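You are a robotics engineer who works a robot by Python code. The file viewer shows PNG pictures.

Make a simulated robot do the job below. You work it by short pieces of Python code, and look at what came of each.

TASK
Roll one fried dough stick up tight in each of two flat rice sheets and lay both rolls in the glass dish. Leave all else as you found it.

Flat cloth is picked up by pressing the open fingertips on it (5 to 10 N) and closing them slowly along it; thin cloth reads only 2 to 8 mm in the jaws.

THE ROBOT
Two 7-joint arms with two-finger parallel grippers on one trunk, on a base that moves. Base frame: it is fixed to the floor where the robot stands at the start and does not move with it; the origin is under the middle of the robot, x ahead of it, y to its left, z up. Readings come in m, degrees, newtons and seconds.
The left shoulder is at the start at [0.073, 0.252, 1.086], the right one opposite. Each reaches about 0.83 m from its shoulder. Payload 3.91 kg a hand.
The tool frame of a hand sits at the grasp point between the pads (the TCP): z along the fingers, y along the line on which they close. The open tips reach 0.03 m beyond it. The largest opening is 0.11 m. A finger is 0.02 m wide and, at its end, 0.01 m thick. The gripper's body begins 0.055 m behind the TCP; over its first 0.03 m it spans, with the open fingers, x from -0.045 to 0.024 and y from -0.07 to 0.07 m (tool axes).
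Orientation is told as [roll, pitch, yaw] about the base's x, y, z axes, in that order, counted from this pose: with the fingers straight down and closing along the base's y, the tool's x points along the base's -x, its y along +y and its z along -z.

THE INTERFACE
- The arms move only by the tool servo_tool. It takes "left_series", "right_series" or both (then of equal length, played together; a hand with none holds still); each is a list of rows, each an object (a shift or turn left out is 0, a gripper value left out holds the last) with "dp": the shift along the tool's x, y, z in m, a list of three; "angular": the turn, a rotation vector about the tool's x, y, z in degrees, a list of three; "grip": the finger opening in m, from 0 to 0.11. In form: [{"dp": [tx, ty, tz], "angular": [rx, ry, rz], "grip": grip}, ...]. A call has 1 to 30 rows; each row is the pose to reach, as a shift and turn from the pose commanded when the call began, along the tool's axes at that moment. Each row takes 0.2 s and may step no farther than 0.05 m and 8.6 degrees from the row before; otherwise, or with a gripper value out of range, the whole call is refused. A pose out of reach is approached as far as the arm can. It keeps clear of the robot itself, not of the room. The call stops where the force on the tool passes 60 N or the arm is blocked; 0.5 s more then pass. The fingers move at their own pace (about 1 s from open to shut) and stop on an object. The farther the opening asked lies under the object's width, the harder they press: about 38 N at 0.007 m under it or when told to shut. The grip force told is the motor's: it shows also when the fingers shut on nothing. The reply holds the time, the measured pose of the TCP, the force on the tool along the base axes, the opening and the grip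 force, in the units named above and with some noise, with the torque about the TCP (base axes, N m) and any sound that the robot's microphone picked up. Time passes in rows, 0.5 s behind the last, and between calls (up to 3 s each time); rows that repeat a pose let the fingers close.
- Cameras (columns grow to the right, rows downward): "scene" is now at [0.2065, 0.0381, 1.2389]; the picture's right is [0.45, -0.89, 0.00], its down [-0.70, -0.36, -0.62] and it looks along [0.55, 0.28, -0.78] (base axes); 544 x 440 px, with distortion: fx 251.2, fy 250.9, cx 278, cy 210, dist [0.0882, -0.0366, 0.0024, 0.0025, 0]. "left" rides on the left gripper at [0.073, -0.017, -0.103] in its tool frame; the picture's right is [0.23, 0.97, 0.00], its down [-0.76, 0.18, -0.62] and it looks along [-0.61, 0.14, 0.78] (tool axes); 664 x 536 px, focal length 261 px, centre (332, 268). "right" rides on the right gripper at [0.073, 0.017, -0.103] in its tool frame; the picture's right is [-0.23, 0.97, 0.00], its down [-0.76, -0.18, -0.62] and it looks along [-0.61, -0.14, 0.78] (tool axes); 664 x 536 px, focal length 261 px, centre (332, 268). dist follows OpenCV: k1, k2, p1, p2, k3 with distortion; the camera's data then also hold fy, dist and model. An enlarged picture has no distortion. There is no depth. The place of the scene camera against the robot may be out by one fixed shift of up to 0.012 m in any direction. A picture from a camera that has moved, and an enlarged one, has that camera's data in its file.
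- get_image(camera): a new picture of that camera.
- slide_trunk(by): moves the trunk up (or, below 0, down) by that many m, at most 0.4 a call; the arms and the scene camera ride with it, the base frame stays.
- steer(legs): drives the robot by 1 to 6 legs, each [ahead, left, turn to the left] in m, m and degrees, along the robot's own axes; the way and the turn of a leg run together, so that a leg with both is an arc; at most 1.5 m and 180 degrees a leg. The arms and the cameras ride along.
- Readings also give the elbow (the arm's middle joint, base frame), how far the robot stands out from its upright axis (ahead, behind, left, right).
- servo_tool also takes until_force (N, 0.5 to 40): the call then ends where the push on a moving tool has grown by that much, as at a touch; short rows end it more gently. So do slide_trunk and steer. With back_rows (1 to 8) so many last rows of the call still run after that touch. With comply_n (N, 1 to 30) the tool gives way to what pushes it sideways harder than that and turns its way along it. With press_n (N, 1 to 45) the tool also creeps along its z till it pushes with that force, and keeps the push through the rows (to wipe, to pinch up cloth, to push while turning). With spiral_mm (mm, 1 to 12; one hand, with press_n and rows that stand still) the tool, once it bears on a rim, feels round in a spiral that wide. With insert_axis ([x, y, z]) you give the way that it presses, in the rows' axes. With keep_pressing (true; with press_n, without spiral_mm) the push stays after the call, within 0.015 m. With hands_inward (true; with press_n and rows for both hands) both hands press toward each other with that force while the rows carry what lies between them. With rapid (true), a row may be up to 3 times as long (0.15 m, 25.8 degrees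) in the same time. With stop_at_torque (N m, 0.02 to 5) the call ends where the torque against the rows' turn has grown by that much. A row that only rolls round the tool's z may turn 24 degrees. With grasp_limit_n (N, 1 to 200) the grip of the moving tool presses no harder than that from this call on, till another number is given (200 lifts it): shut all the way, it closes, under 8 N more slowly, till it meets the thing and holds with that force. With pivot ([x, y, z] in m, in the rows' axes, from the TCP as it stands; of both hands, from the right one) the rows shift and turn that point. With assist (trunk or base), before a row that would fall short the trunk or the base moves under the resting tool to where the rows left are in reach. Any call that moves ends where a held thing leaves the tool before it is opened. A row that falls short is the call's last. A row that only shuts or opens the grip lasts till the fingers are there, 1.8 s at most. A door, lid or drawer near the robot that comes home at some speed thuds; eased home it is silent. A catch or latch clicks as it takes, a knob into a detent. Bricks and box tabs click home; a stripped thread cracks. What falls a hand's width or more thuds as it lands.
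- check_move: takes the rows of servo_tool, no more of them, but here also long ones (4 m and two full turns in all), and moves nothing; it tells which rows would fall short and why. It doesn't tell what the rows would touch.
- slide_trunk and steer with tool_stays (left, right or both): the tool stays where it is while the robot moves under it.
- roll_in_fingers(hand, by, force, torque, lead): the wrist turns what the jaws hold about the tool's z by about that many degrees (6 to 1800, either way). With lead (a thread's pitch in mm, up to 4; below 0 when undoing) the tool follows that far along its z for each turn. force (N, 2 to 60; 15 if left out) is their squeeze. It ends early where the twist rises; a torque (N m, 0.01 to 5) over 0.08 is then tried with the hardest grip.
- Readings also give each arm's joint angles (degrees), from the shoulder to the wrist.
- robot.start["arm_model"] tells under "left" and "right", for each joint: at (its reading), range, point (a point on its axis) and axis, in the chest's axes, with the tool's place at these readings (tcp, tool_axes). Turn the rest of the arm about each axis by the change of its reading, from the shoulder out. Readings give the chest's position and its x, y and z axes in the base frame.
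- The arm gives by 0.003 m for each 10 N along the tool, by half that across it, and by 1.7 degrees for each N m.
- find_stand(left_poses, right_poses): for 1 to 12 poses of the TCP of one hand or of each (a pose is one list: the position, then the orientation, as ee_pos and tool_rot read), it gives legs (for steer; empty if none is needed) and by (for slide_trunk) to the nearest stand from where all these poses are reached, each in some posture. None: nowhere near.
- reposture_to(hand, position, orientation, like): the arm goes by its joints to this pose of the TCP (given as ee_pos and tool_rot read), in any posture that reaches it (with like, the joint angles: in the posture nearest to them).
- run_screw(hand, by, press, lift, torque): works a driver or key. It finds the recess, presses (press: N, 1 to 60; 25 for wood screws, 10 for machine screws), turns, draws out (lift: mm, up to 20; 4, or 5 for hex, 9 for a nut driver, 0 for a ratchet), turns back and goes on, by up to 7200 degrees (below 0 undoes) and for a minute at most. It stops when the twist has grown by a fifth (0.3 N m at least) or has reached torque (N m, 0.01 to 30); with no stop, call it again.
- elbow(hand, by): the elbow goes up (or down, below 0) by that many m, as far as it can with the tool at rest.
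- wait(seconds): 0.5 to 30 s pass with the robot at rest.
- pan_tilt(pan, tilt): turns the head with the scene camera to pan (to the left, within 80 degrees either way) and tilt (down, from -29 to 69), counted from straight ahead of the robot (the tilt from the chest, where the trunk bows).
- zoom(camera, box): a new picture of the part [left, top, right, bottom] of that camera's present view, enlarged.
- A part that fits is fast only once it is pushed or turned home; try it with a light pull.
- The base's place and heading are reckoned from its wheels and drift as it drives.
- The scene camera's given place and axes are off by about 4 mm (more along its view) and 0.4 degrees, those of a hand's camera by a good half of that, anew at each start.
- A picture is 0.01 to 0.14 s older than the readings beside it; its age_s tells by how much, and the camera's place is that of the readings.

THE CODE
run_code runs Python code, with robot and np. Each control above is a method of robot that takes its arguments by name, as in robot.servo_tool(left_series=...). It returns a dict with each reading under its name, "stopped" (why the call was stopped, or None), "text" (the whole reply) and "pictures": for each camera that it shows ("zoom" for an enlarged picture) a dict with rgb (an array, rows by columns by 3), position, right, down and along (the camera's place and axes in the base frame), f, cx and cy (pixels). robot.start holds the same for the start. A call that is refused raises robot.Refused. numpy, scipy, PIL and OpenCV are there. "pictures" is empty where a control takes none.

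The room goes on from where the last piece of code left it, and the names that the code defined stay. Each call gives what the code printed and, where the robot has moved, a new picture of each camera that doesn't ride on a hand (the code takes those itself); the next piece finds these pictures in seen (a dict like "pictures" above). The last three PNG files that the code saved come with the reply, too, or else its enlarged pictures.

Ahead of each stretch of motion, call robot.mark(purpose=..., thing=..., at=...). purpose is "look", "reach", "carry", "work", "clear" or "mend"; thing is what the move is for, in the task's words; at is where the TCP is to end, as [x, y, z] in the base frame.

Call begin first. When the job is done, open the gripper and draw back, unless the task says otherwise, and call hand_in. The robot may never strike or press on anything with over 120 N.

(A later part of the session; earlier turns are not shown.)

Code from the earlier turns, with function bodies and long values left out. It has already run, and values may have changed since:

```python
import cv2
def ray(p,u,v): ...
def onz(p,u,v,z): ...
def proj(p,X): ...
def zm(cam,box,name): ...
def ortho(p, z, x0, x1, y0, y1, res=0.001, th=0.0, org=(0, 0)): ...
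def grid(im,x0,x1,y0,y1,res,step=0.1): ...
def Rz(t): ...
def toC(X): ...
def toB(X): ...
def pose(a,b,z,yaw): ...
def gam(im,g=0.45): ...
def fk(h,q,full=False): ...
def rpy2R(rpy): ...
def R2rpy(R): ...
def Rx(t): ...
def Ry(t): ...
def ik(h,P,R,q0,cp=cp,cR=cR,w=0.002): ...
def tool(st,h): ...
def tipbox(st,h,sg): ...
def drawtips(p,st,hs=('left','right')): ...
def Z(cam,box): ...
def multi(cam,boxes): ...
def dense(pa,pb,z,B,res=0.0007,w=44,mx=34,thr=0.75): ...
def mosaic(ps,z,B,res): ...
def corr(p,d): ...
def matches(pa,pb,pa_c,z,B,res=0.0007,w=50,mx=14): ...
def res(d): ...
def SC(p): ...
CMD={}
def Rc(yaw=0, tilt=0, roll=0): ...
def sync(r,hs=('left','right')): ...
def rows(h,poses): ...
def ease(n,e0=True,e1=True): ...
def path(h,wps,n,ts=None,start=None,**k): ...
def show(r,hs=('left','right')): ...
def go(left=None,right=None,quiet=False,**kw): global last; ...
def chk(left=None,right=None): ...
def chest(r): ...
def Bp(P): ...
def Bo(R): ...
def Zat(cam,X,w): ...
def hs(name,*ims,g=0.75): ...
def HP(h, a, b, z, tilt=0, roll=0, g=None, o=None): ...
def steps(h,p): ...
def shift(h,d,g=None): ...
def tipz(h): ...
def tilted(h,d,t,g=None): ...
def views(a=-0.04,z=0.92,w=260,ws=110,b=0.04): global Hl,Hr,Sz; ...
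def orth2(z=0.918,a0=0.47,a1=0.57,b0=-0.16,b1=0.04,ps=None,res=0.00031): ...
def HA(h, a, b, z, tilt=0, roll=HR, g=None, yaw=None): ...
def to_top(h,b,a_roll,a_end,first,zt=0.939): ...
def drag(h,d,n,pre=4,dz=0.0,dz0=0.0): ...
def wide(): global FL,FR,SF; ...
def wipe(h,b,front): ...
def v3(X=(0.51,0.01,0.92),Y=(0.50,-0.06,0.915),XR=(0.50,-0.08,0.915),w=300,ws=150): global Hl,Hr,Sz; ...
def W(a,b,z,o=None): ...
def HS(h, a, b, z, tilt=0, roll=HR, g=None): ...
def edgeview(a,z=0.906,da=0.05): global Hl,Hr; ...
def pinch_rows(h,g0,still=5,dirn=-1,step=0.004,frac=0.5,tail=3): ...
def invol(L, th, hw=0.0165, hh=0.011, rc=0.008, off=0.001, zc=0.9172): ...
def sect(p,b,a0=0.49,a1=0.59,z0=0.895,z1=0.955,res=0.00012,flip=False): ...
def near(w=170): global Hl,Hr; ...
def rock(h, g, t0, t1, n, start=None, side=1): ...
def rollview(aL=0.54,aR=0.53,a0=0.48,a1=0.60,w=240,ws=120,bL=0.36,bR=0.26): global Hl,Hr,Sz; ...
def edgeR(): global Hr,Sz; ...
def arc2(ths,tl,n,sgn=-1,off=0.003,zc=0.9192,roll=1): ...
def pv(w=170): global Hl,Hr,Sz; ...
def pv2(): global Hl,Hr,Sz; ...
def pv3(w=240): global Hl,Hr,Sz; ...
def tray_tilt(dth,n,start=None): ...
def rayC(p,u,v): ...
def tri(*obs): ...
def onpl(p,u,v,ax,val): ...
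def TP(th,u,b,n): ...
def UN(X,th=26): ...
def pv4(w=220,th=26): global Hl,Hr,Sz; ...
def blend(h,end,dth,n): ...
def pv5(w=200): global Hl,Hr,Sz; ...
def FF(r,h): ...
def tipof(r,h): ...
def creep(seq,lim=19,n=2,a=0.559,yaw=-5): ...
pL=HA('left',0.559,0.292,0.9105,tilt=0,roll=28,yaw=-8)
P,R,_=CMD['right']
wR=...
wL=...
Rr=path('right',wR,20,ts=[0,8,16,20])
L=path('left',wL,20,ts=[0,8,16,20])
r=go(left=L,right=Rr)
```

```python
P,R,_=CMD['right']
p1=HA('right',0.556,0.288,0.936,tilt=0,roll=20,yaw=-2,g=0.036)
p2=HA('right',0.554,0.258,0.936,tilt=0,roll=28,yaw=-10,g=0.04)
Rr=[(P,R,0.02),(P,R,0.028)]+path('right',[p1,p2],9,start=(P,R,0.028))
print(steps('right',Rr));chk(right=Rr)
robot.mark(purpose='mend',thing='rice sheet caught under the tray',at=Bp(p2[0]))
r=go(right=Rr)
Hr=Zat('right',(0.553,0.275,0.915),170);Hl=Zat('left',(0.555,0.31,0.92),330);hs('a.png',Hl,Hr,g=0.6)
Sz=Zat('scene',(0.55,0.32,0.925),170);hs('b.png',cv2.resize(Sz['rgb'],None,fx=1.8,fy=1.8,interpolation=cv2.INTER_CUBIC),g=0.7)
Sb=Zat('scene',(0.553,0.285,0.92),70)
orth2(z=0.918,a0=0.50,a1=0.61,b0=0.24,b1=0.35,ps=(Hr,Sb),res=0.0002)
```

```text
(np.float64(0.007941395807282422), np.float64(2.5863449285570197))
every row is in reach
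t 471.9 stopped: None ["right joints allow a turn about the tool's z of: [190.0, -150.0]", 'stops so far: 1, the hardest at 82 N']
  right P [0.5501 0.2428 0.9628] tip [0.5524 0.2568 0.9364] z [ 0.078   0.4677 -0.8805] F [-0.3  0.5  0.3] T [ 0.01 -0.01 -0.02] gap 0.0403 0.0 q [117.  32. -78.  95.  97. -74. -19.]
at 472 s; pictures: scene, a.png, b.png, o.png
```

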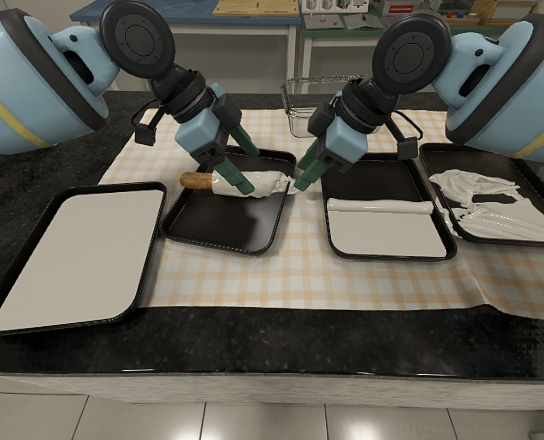

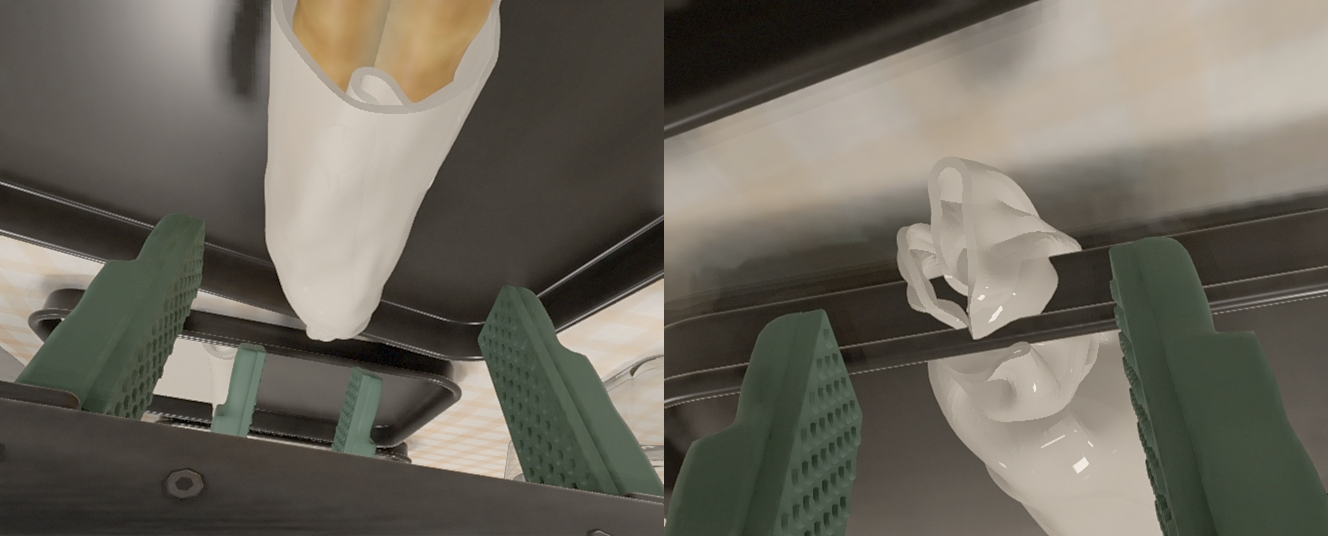

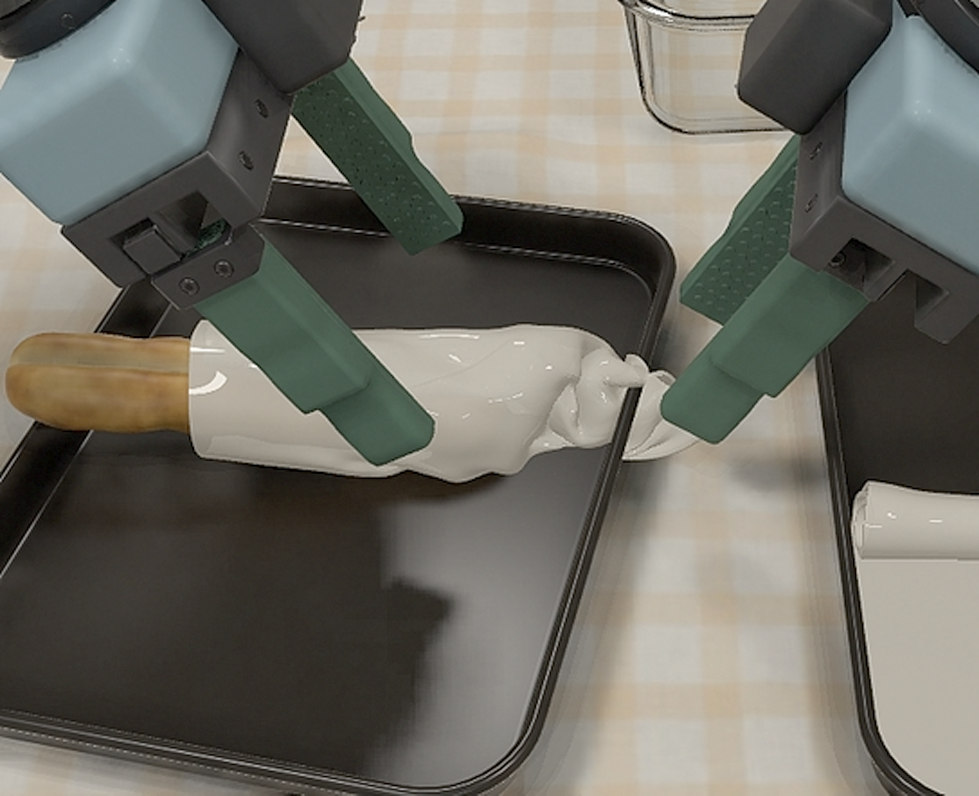

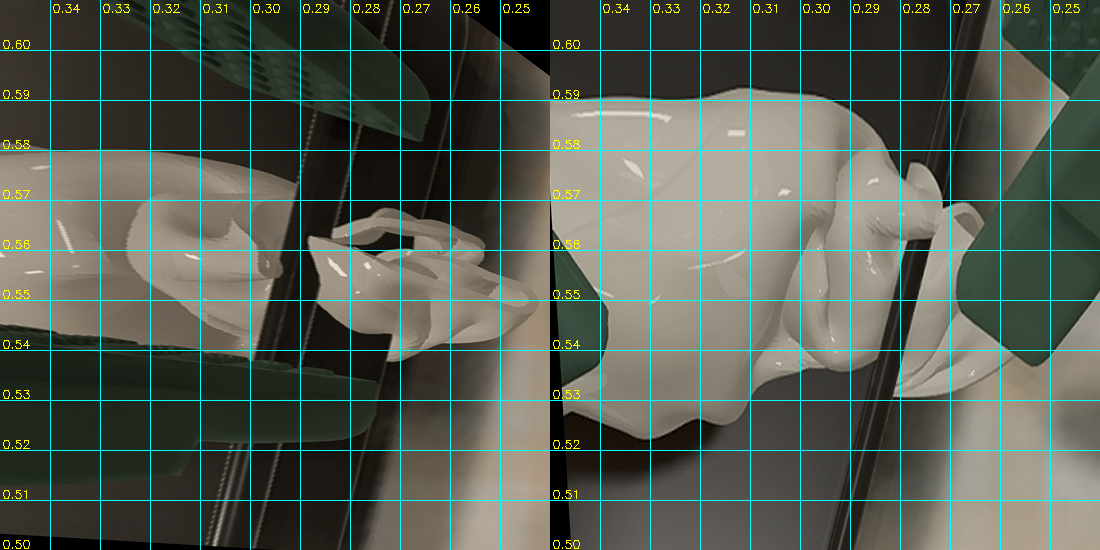

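```python
p=HA('right',0.553,0.2705,0.9118,tilt=0,roll=30,yaw=-12,g=0.04)
robot.mark(purpose='mend',thing='rice sheet caught under the tray',at=Bp(p[0]))
r=go(right=path('right',[p],7),until_force=4)
P,R,_=CMD['right']
r=go(right=[(P,R,g) for g in (0.03,0.02,0.01,0.0,0.0)],grasp_limit_n=38);pv5()
```

```text
t 473.8 stopped: None ["right joints allow a turn about the tool's z of: [190.0, -150.0]", 'stops so far: 1, the hardest at 82 N']
  right P [0.549  0.2557 0.9357] tip [0.552  0.2704 0.9097] z [ 0.1009  0.4913 -0.8651] F [-0.7 -0.7 -0.3] T [-0.01 -0.01 -0.01] gap 0.0403 0.0 q [114.  32. -78.  96.  93. -69. -16.]
t 475.9 stopped: None ["right joints allow a turn about the tool's z of: [190.0, -150.0]", 'stops so far: 1, the hardest at 82 N']
  right P [0.5488 0.2556 0.9359] tip [0.5519 0.2703 0.9099] z [ 0.1026  0.4909 -0.8652] F [-0.3 -1.   0.3] T [-0.01 -0.01  0.03] gap 0.004 37.7 q [114.  32. -78.  97.  93. -70. -16.]
at 479 s; pictures: scene, a.png, b.png
```

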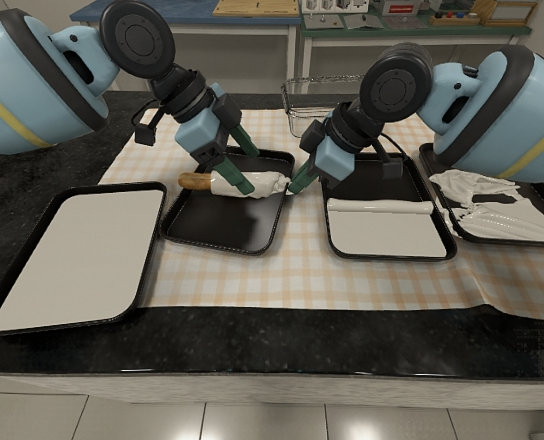

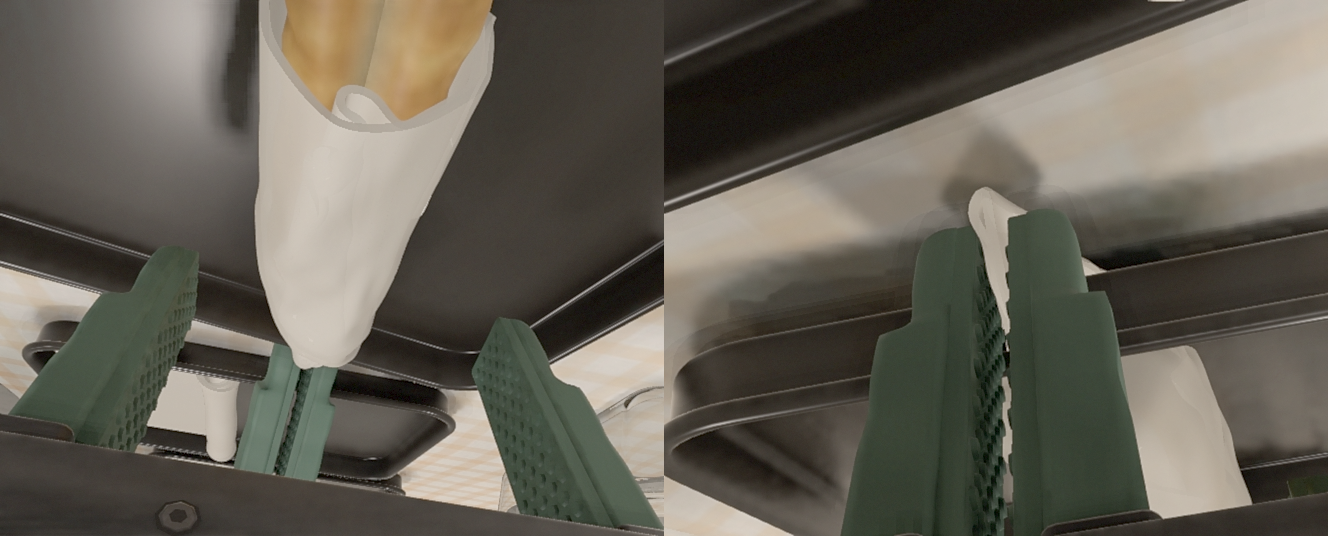

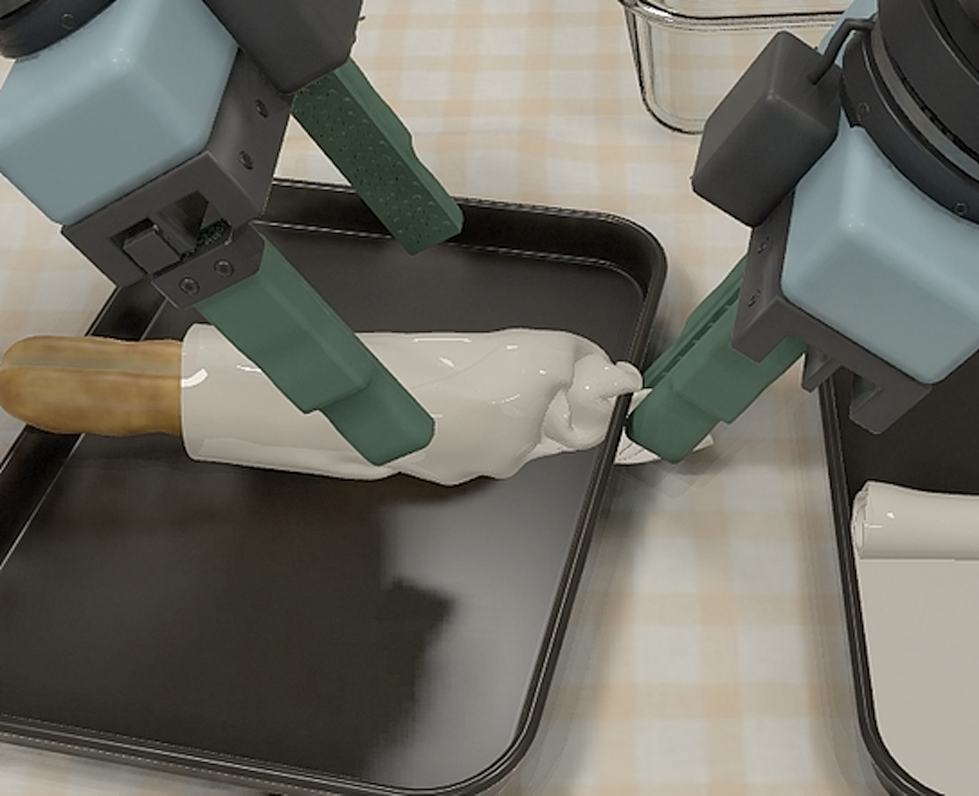

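```python
pR=HA('right',0.553,0.2705,0.9235,tilt=0,roll=35,yaw=-10)
wL=[HA('left',0.556,0.300,0.958,tilt=0,roll=38,yaw=-7,g=0.08),HA('left',0.553,0.266,0.952,tilt=0,roll=42,yaw=-9),HA('left',0.552,0.259,0.939,tilt=0,roll=42,yaw=-9)]
L=path('left',wL,14);Rr=path('right',[pR],6);Rr+=[Rr[-1]]*8
print(steps('left',L));chk(left=L,right=Rr)
robot.mark(purpose='mend',thing='tray rim, to brace it',at=Bp(wL[-1][0]))
r=go(left=L,right=Rr)
def pv6(w=220):
    global Hl,Hr,Sz
    Hr=Zat('right',(0.553,0.272,0.935),w*1.5);Hl=Zat('left',(0.555,0.28,0.935),330);hs('a.png',Hl,Hr,g=0.6)
    Sz=Zat('scene',(0.55,0.31,0.935),150);hs('b.png',cv2.resize(Sz['rgb'],None,fx=1.8,fy=1.8,interpolation=cv2.INTER_CUBIC),g=0.7)
pv6()
```

```text
(np.float64(0.009509714064645302), np.float64(1.7840809502452728))
every row is in reach
t 486.2 stopped: None ["left joints allow a turn about the tool's z of: [130.0, -240.0]", "right joints allow a turn about the tool's z of: [190.0, -150.0]", 'stops so far: 1, the hardest at 82 N']
  left P [0.5551 0.2798 0.9627] tip [0.5519 0.26   0.9404] z [-0.1062 -0.6593 -0.7443] F [-0.2 -0.4  1.4] T [-0.04  0.04  0.02] gap 0.0807 0.1 q [112.  20. -73.  81. 106. -70. -42.]
  right P [0.5488 0.2533 0.9465] tip [0.5516 0.2702 0.9219] z [ 0.0954  0.5656 -0.8191] F [ 0.3  0.4 -2.3] T [-0.04  0.   -0.01] gap 0.004 38.4 q [112.  34. -76.  97.  96. -67. -20.]
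at 490 s; pictures: scene, a.png, b.png
```

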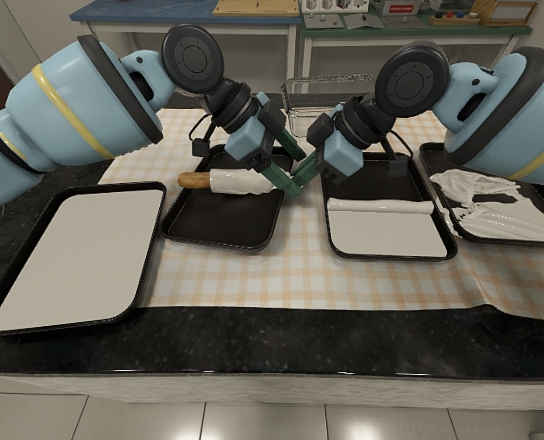

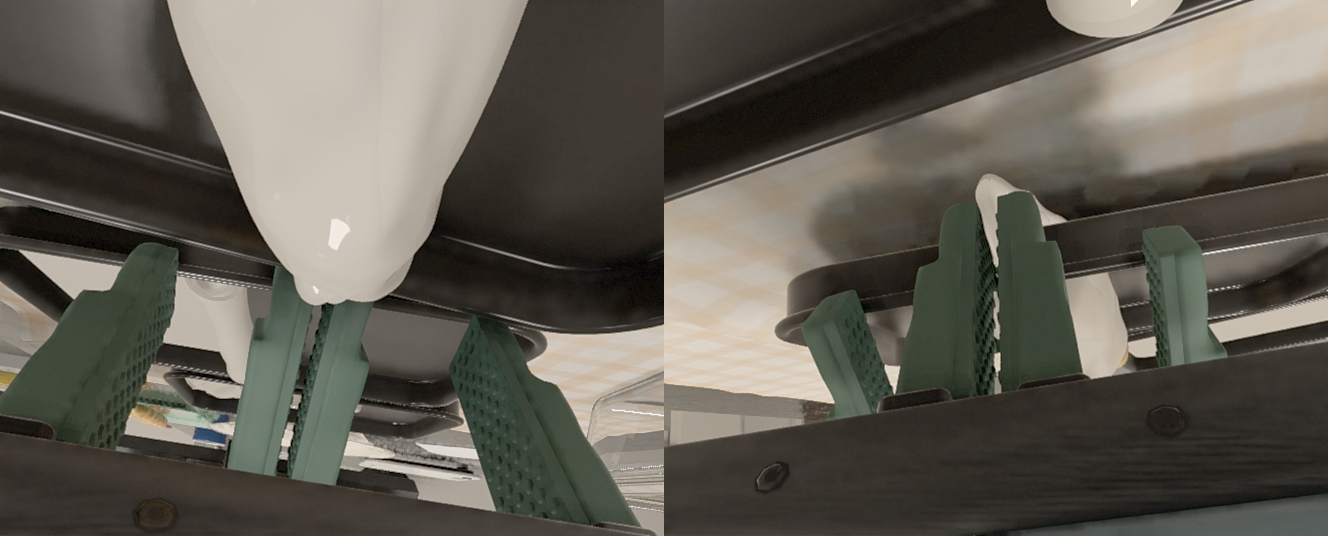

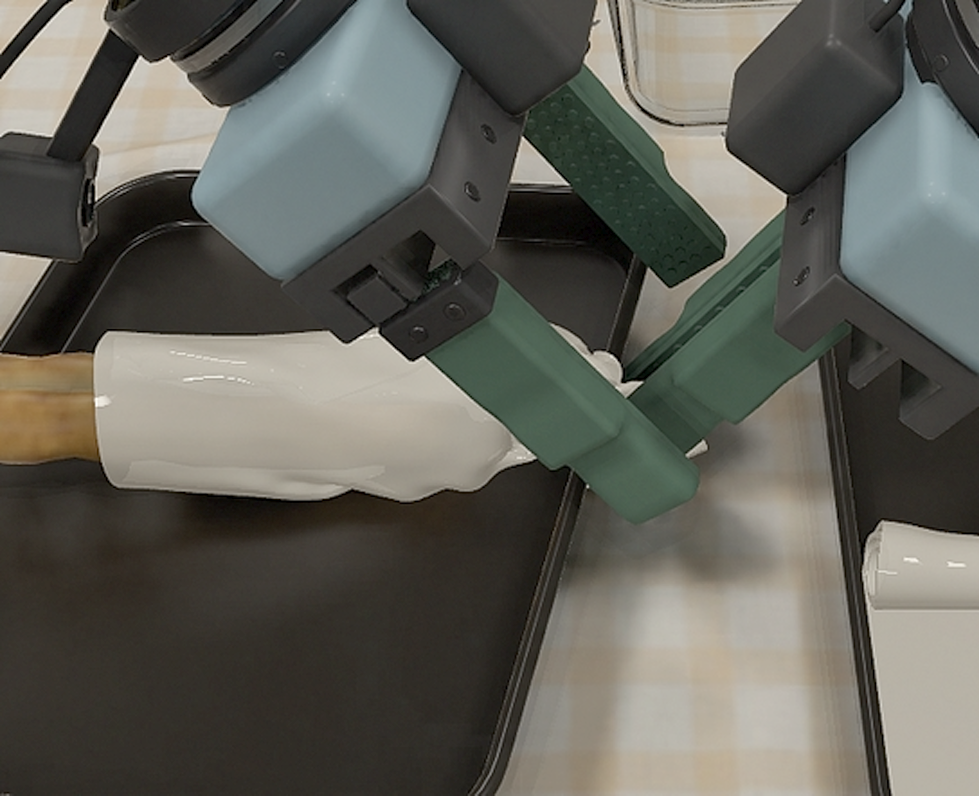

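```python
pL=HA('left',0.553,0.2635,0.9255,tilt=0,roll=42,yaw=-8)
robot.mark(purpose='mend',thing='rice sheet caught under the tray',at=Bp(HA('right',0.552,0.25,0.94,tilt=0,roll=35,yaw=-10)[0]))
r=go(left=path('left',[pL],5));show(r,('right',))
r=creep([(0.2665,0.927,35),(0.2625,0.9305,35),(0.2585,0.934,35),(0.2545,0.9375,35)],lim=20,a=0.552,yaw=-10)
pv6()
```

```text
t 491.4 stopped: None ["left joints allow a turn about the tool's z of: [130.0, -240.0]", 'stops so far: 1, the hardest at 82 N']
  left P [0.5549 0.2829 0.9516] tip [0.5521 0.2629 0.9294] z [-0.0926 -0.6667 -0.7396] F [ 0.7 -2.9  5.3] T [-0.12 -0.18 -0.05] gap 0.0807 0.5 q [110.  21. -73.  82. 105. -68. -42.]
t 491.4 stopped: None ["left joints allow a turn about the tool's z of: [130.0, -240.0]", 'stops so far: 1, the hardest at 82 N']
  right P [0.5498 0.2544 0.9455] tip [0.5526 0.2713 0.9209] z [ 0.093   0.5631 -0.8211] F [ 0.4  2.7 -6.6] T [-0.11  0.    0.  ] gap 0.0039 37.7 q [112.  34. -76.  97.  96. -67. -20.]
492.0 None L [0.5504 0.2615 0.9312] [-1.9 -6.2  7.8] R [0.5521 0.2687 0.9221] [ 1.7  5.7 -8.9] 0.0038
492.7 None L [0.5517 0.2597 0.9313] [-2.4 -9.2  9.6] R [0.55   0.2666 0.9255] [  2.2   9.6 -10.1] 0.0037
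493.7 None L [0.5523 0.2586 0.9328] [ -0.2 -10.5  10.3] R [0.5509 0.2631 0.9284] [  0.9  11.3 -12.3] 0.0037
494.5 None L [0.5518 0.2567 0.9333] [ -2.  -14.8  11.6] R [0.5501 0.2587 0.9318] [  2.6  15.1 -11.9] 0.0037
at 495 s; pictures: scene, a.png, b.png
```

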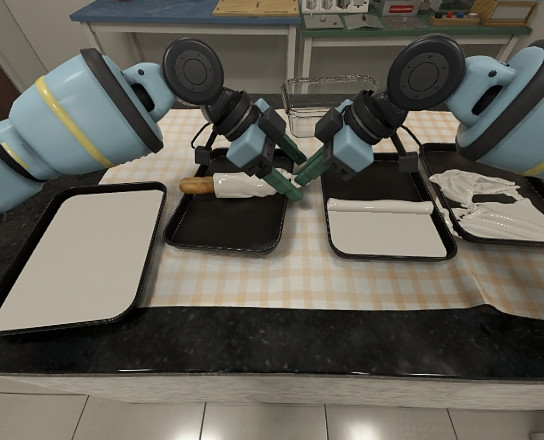

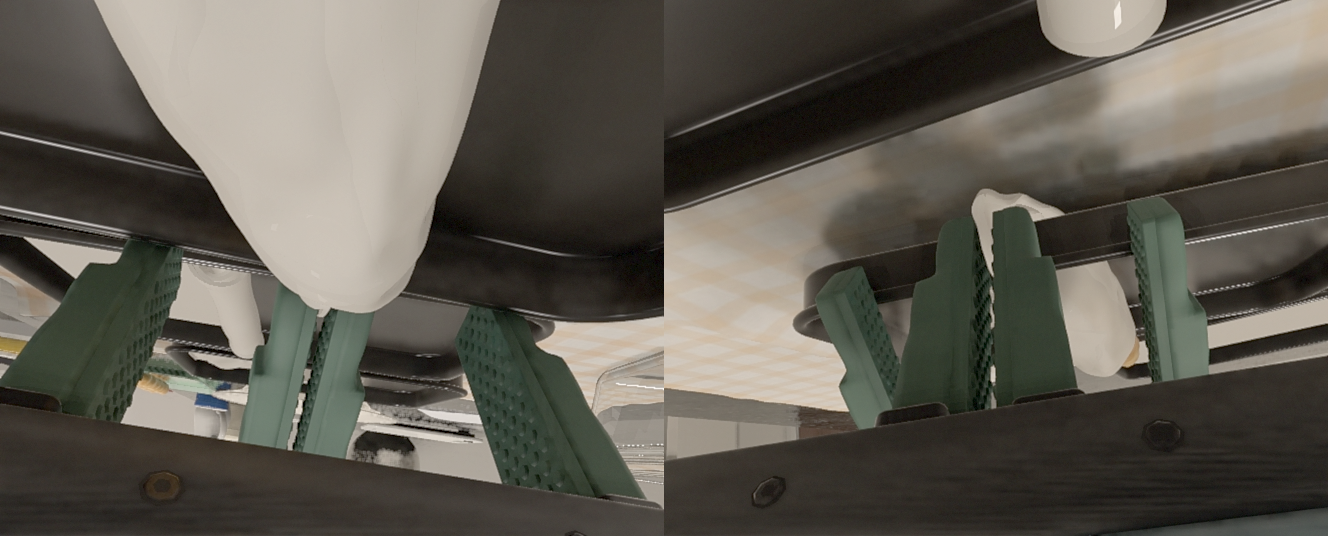

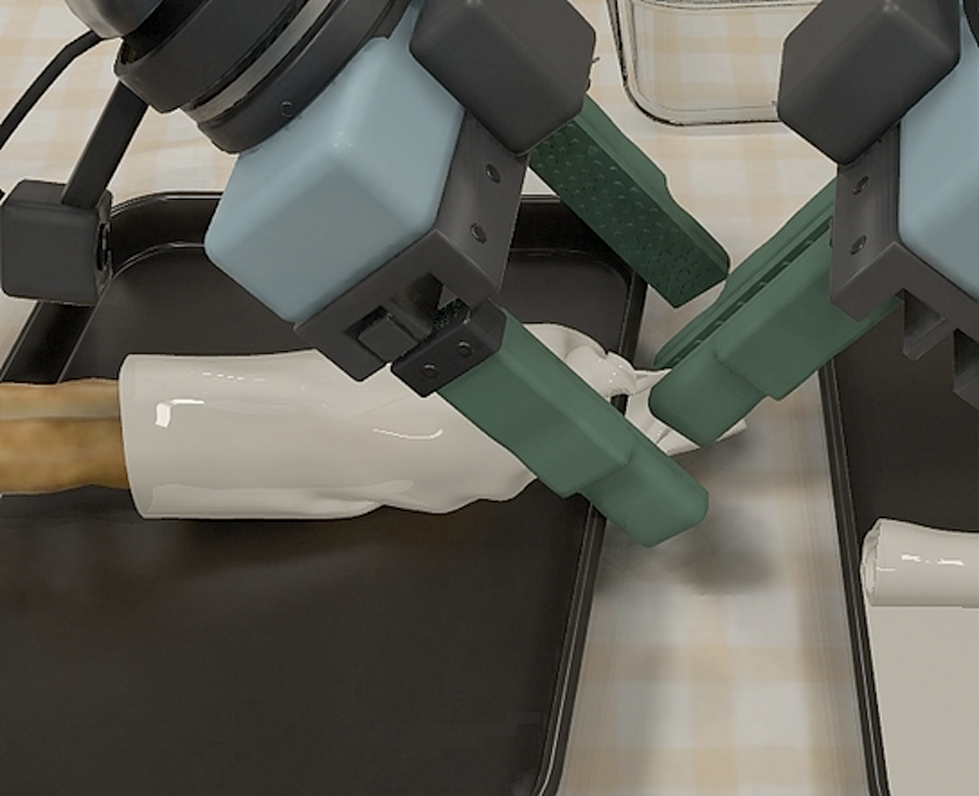

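```python
r=creep([(0.2515,0.942,35),(0.2485,0.9465,35),(0.245,0.951,35),(0.2415,0.955,35)],lim=29,a=0.551,yaw=-10)
pv6()
```

```text
495.3 None L [0.5507 0.2558 0.9351] [ -4.  -16.4  14.5] R [0.5489 0.2575 0.9343] [  3.6  17.1 -14.1] 0.0037
496.0 None L [0.5502 0.2552 0.9358] [ -3.7 -17.9  16.5] R [0.5496 0.2565 0.9372] [  2.8  19.6 -17.3] 0.0033
496.8 None L [0.5501 0.2536 0.9366] [ -3.7 -21.7  17. ] R [0.5477 0.253  0.942 ] [  3.6  23.  -19.2] 0.0032
at 497 s; pictures: scene, a.png, b.png
```

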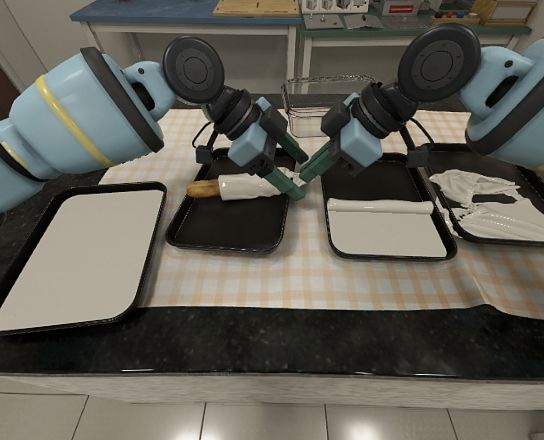

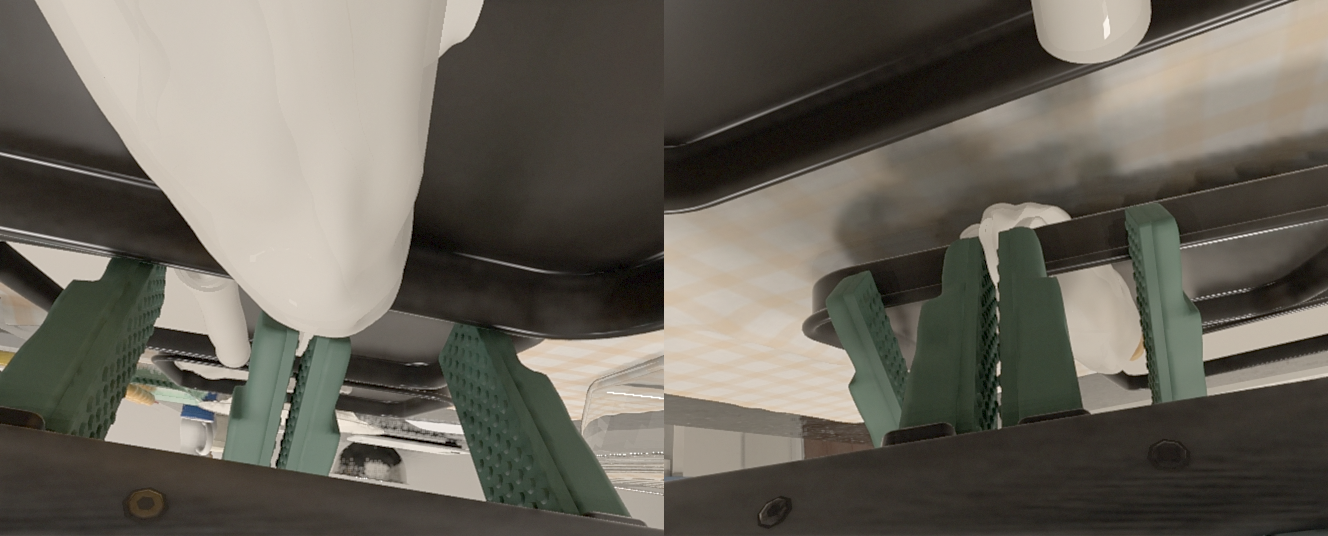

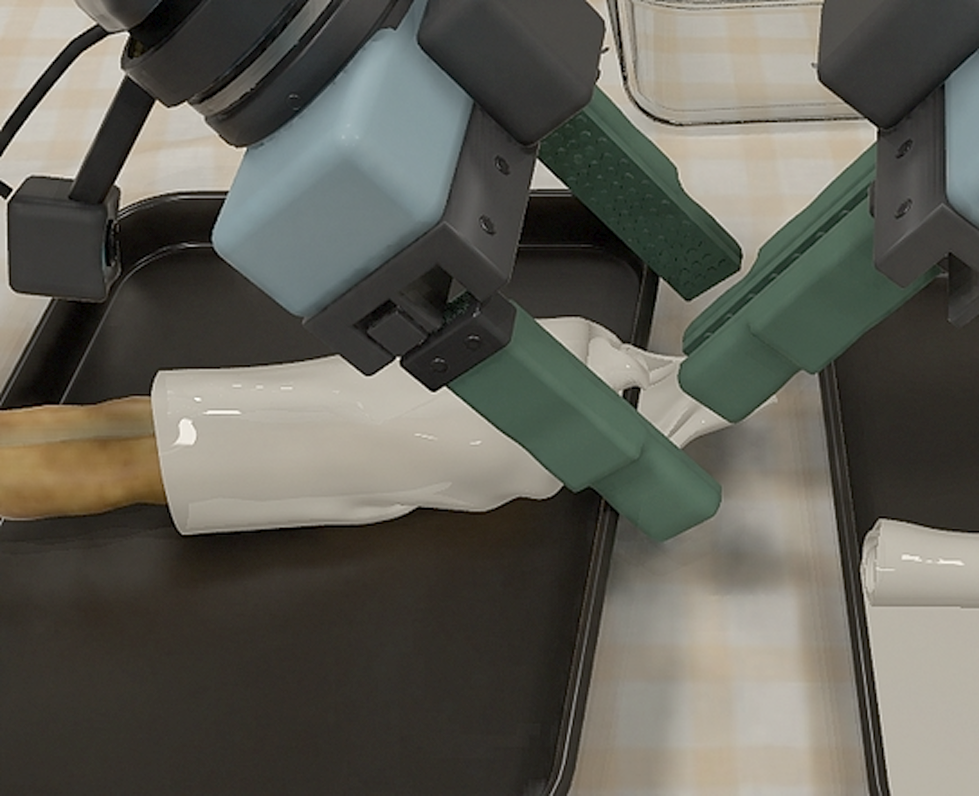

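```python
def creep3(seq,lim=36,n=4,yaw=-10):
    for a,b,z,ro in seq:
        pR=HA('right',a,b,z,tilt=0,roll=ro,yaw=yaw)
        r=go(right=path('right',[pR],n),quiet=True)
        F=FF(r,'right')
        print(r['time'],r['stopped'],'L',tipof(r,'left'),FF(r,'left'),'R',tipof(r,'right'),F,round(float(np.linalg.norm(F)),1),r['right_finger_gap'])
        if r['stopped'] or np.linalg.norm(F)>lim or r['right_finger_gap']<0.0012: break
    return r
robot.mark(purpose='mend',thing='rice sheet caught under the tray',at=Bp(HA('right',0.551,0.245,0.951,tilt=0,roll=35,yaw=-10)[0]))
r=creep3([(0.552,0.255,0.9585,35),(0.565,0.248,0.951,35),(0.550,0.240,0.941,35),(0.536,0.251,0.951,35),(0.551,0.245,0.951,35)])
pv6()
```

```text
498.0 None L [0.5511 0.2575 0.9358] [ -2.2 -11.2  17.9] R [0.5503 0.2593 0.9491] [  3.1  10.  -17.4] 20.3 0.0032
499.5 None L [0.5527 0.2568 0.9332] [  4.9 -15.2  10.7] R [0.5624 0.2543 0.9444] [ -5.6  15.5 -12.9] 20.9 0.0032
500.8 None L [0.5489 0.2543 0.9293] [ -3.5 -20.9   7.6] R [0.5493 0.2481 0.9386] [ 5.8 20.8 -8.2] 23.1 0.0032
502.0 None L [0.5481 0.2554 0.932 ] [ -9.3 -14.1  14.2] R [0.5382 0.2549 0.9449] [  8.1  14.8 -14.8] 22.4 0.0032
503.2 None L [0.5512 0.2558 0.9329] [ -2.2 -17.7  13.1] R [0.5479 0.2538 0.9452] [  0.6  18.7 -15.1] 24.0 0.0032
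at 503 s; pictures: scene, a.png, b.png
```

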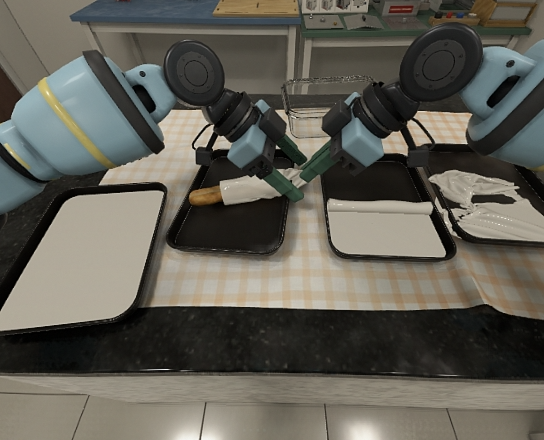

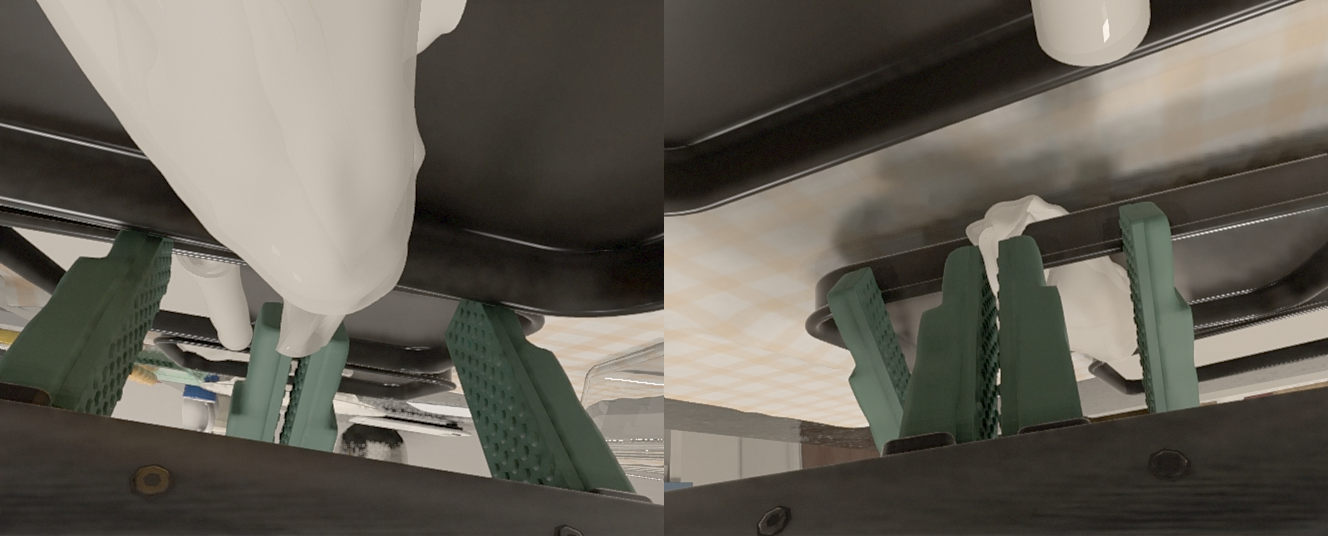

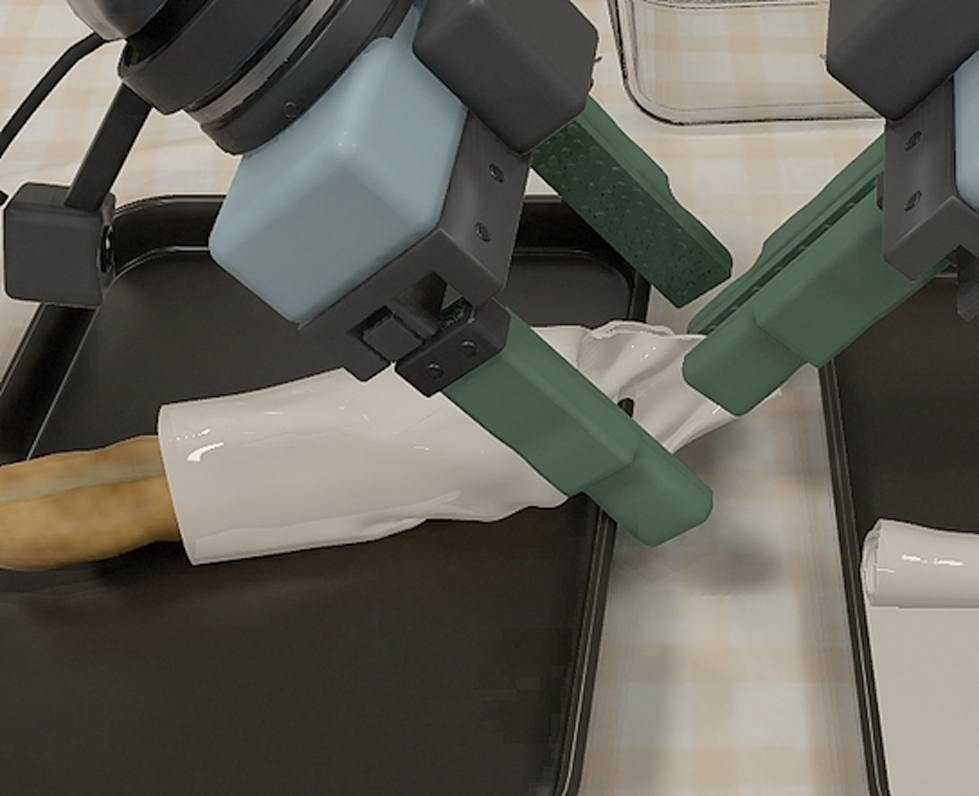

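```python
def rockpull(Lr,amp=18,side=0.016,mid=46,foot=(0.553,0.283,0.9135),lim=38,order=1):
    seq=[]
    for th,da,dl in [(mid+amp,0,0.002),(mid,order*side,0.001),(mid-amp,0,0.001),(mid,-order*side,0.002),(mid,0,0.003)]:
        l=np.sqrt((Lr+dl)**2-da**2);t=np.radians(th)
        seq.append((foot[0]+da-0.002,foot[1]-l*np.cos(t),foot[2]+l*np.sin(t),35))
    return creep3(seq,lim=lim)
robot.mark(purpose='mend',thing='rice sheet caught under the tray',at=Bp(HA('right',0.551,0.238,0.958,tilt=0,roll=35,yaw=-10)[0]))
r=rockpull(0.057)
pv6()
```

```text
504.2 None L [0.5527 0.2574 0.9379] [ -1.6 -11.3  20.4] R [0.5498 0.261  0.9544] [  1.3   9.9 -21.7] 23.9 0.0032
505.3 None L [0.5515 0.2566 0.9338] [  3.6 -17.5  12.7] R [0.5635 0.2529 0.9453] [ -4.1  17.7 -14.6] 23.3 0.0032
506.5 None L [0.5476 0.2524 0.9326] [ -4.8 -25.8   9. ] R [0.5496 0.2424 0.9372] [ 4.6 26.2 -9.9] 28.4 0.0031
507.5 None L [0.5472 0.2553 0.9355] [-10.5 -17.8  16.5] R [0.537  0.2498 0.9453] [  9.8  17.5 -18. ] 26.9 0.0032
508.6 None L [0.5514 0.2545 0.9366] [ -1.3 -18.6  17.5] R [0.5477 0.2493 0.9464] [  1.1  19.2 -19.2] 27.2 0.0031
at 509 s; pictures: scene, a.png, b.png
```

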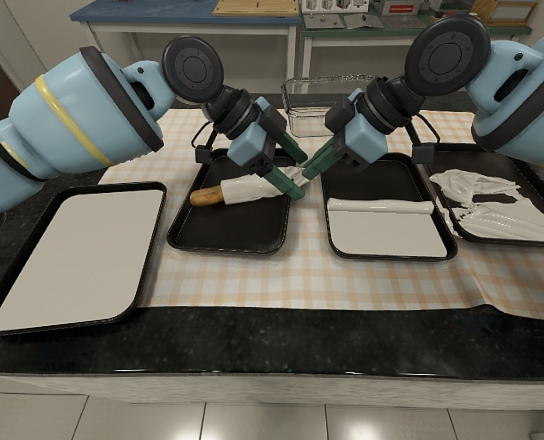

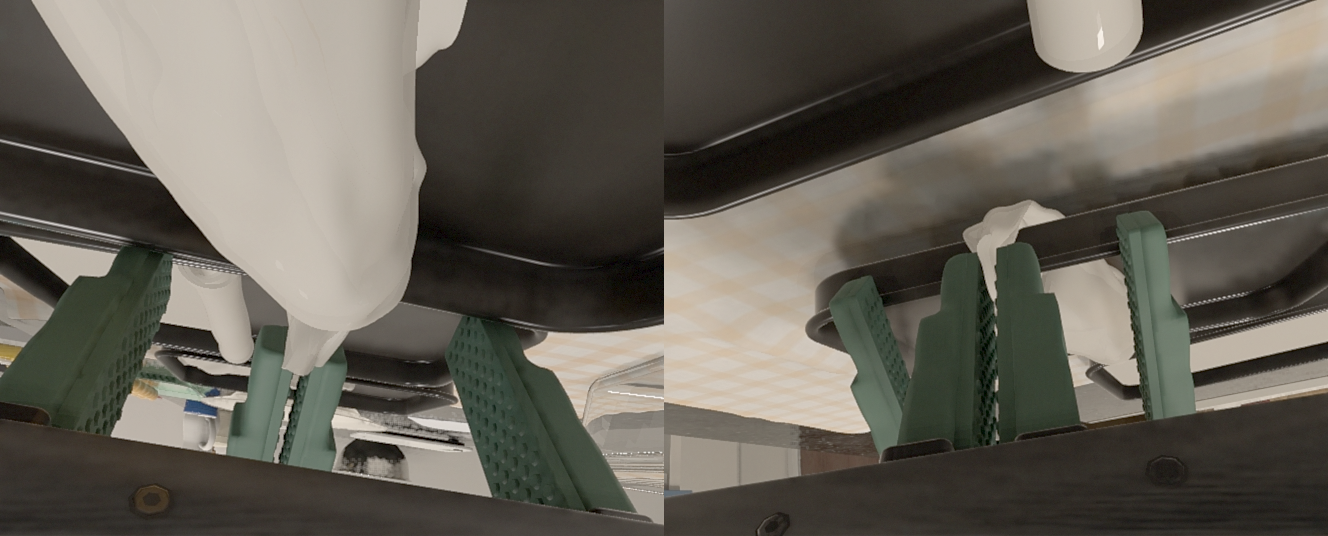

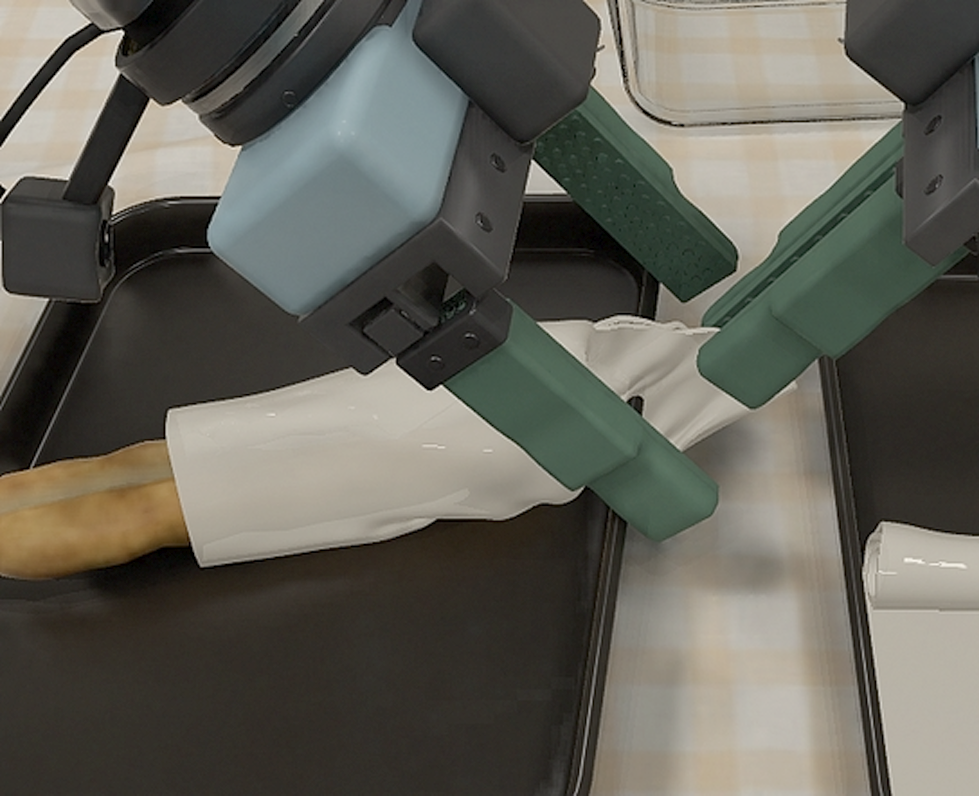

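```python
pR=HA('right',0.551,0.254,0.934,tilt=0,roll=35,yaw=-10)
pL=HA('left',0.553,0.2625,0.9275,tilt=0,roll=42,yaw=-8)
robot.mark(purpose='mend',thing='rice sheet caught under the tray',at=Bp(pR[0]))
r=go(left=path('left',[pL],7),right=path('right',[pR],7))
P,R,_=CMD['right']
p=HA('right',0.551,0.248,0.932,tilt=0,roll=36,yaw=-9,g=0.036)
r=go(right=[(P,R,0.012),(P,R,0.02)]+path('right',[p],3,start=(P,R,0.02)))
def pv7(w=170):
    global Hl,Hr,Sz
    Hr=Zat('right',(0.553,0.272,0.917),w);Hl=Zat('left',(0.55,0.29,0.925),330);hs('a.png',Hl,Hr,g=0.6)
    Sz=Zat('scene',(0.55,0.31,0.925),150);hs('b.png',cv2.resize(Sz['rgb'],None,fx=1.8,fy=1.8,interpolation=cv2.INTER_CUBIC),g=0.7)
pv7()
```

```text
t 510.5 stopped: None ["left joints allow a turn about the tool's z of: [130.0, -240.0]", "right joints allow a turn about the tool's z of: [230.0, -150.0]", 'stops so far: 1, the hardest at 82 N']
  left P [0.5547 0.2814 0.952 ] tip [0.5519 0.2614 0.9298] z [-0.0939 -0.6677 -0.7385] F [-0.5 -5.4  2.1] T [-0.14  0.02  0.02] gap 0.0807 0.0 q [110.  20. -73.  82. 105. -69. -42.]
  right P [0.5464 0.2385 0.9579] tip [0.5494 0.2558 0.9335] z [ 0.0979  0.5753 -0.8121] F [ 1.1  4.6 -2.8] T [ 0.06 -0.04  0.01] gap 0.0031 37.7 q [113.  36. -75.  98.  98. -68. -22.]
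t 518.2 stopped: None ["right joints allow a turn about the tool's z of: [200.0, -140.0]", 'stops so far: 1, the hardest at 82 N']
  right P [0.5471 0.2291 0.9559] tip [0.5498 0.2466 0.9317] z [ 0.09    0.5837 -0.807 ] F [-0.2 -0.7 -0.2] T [0.01 0.01 0.02] gap 0.0364 0.0 q [112.  38. -74.  98.  99. -68. -24.]
at 518 s; pictures: scene, a.png, b.png
```

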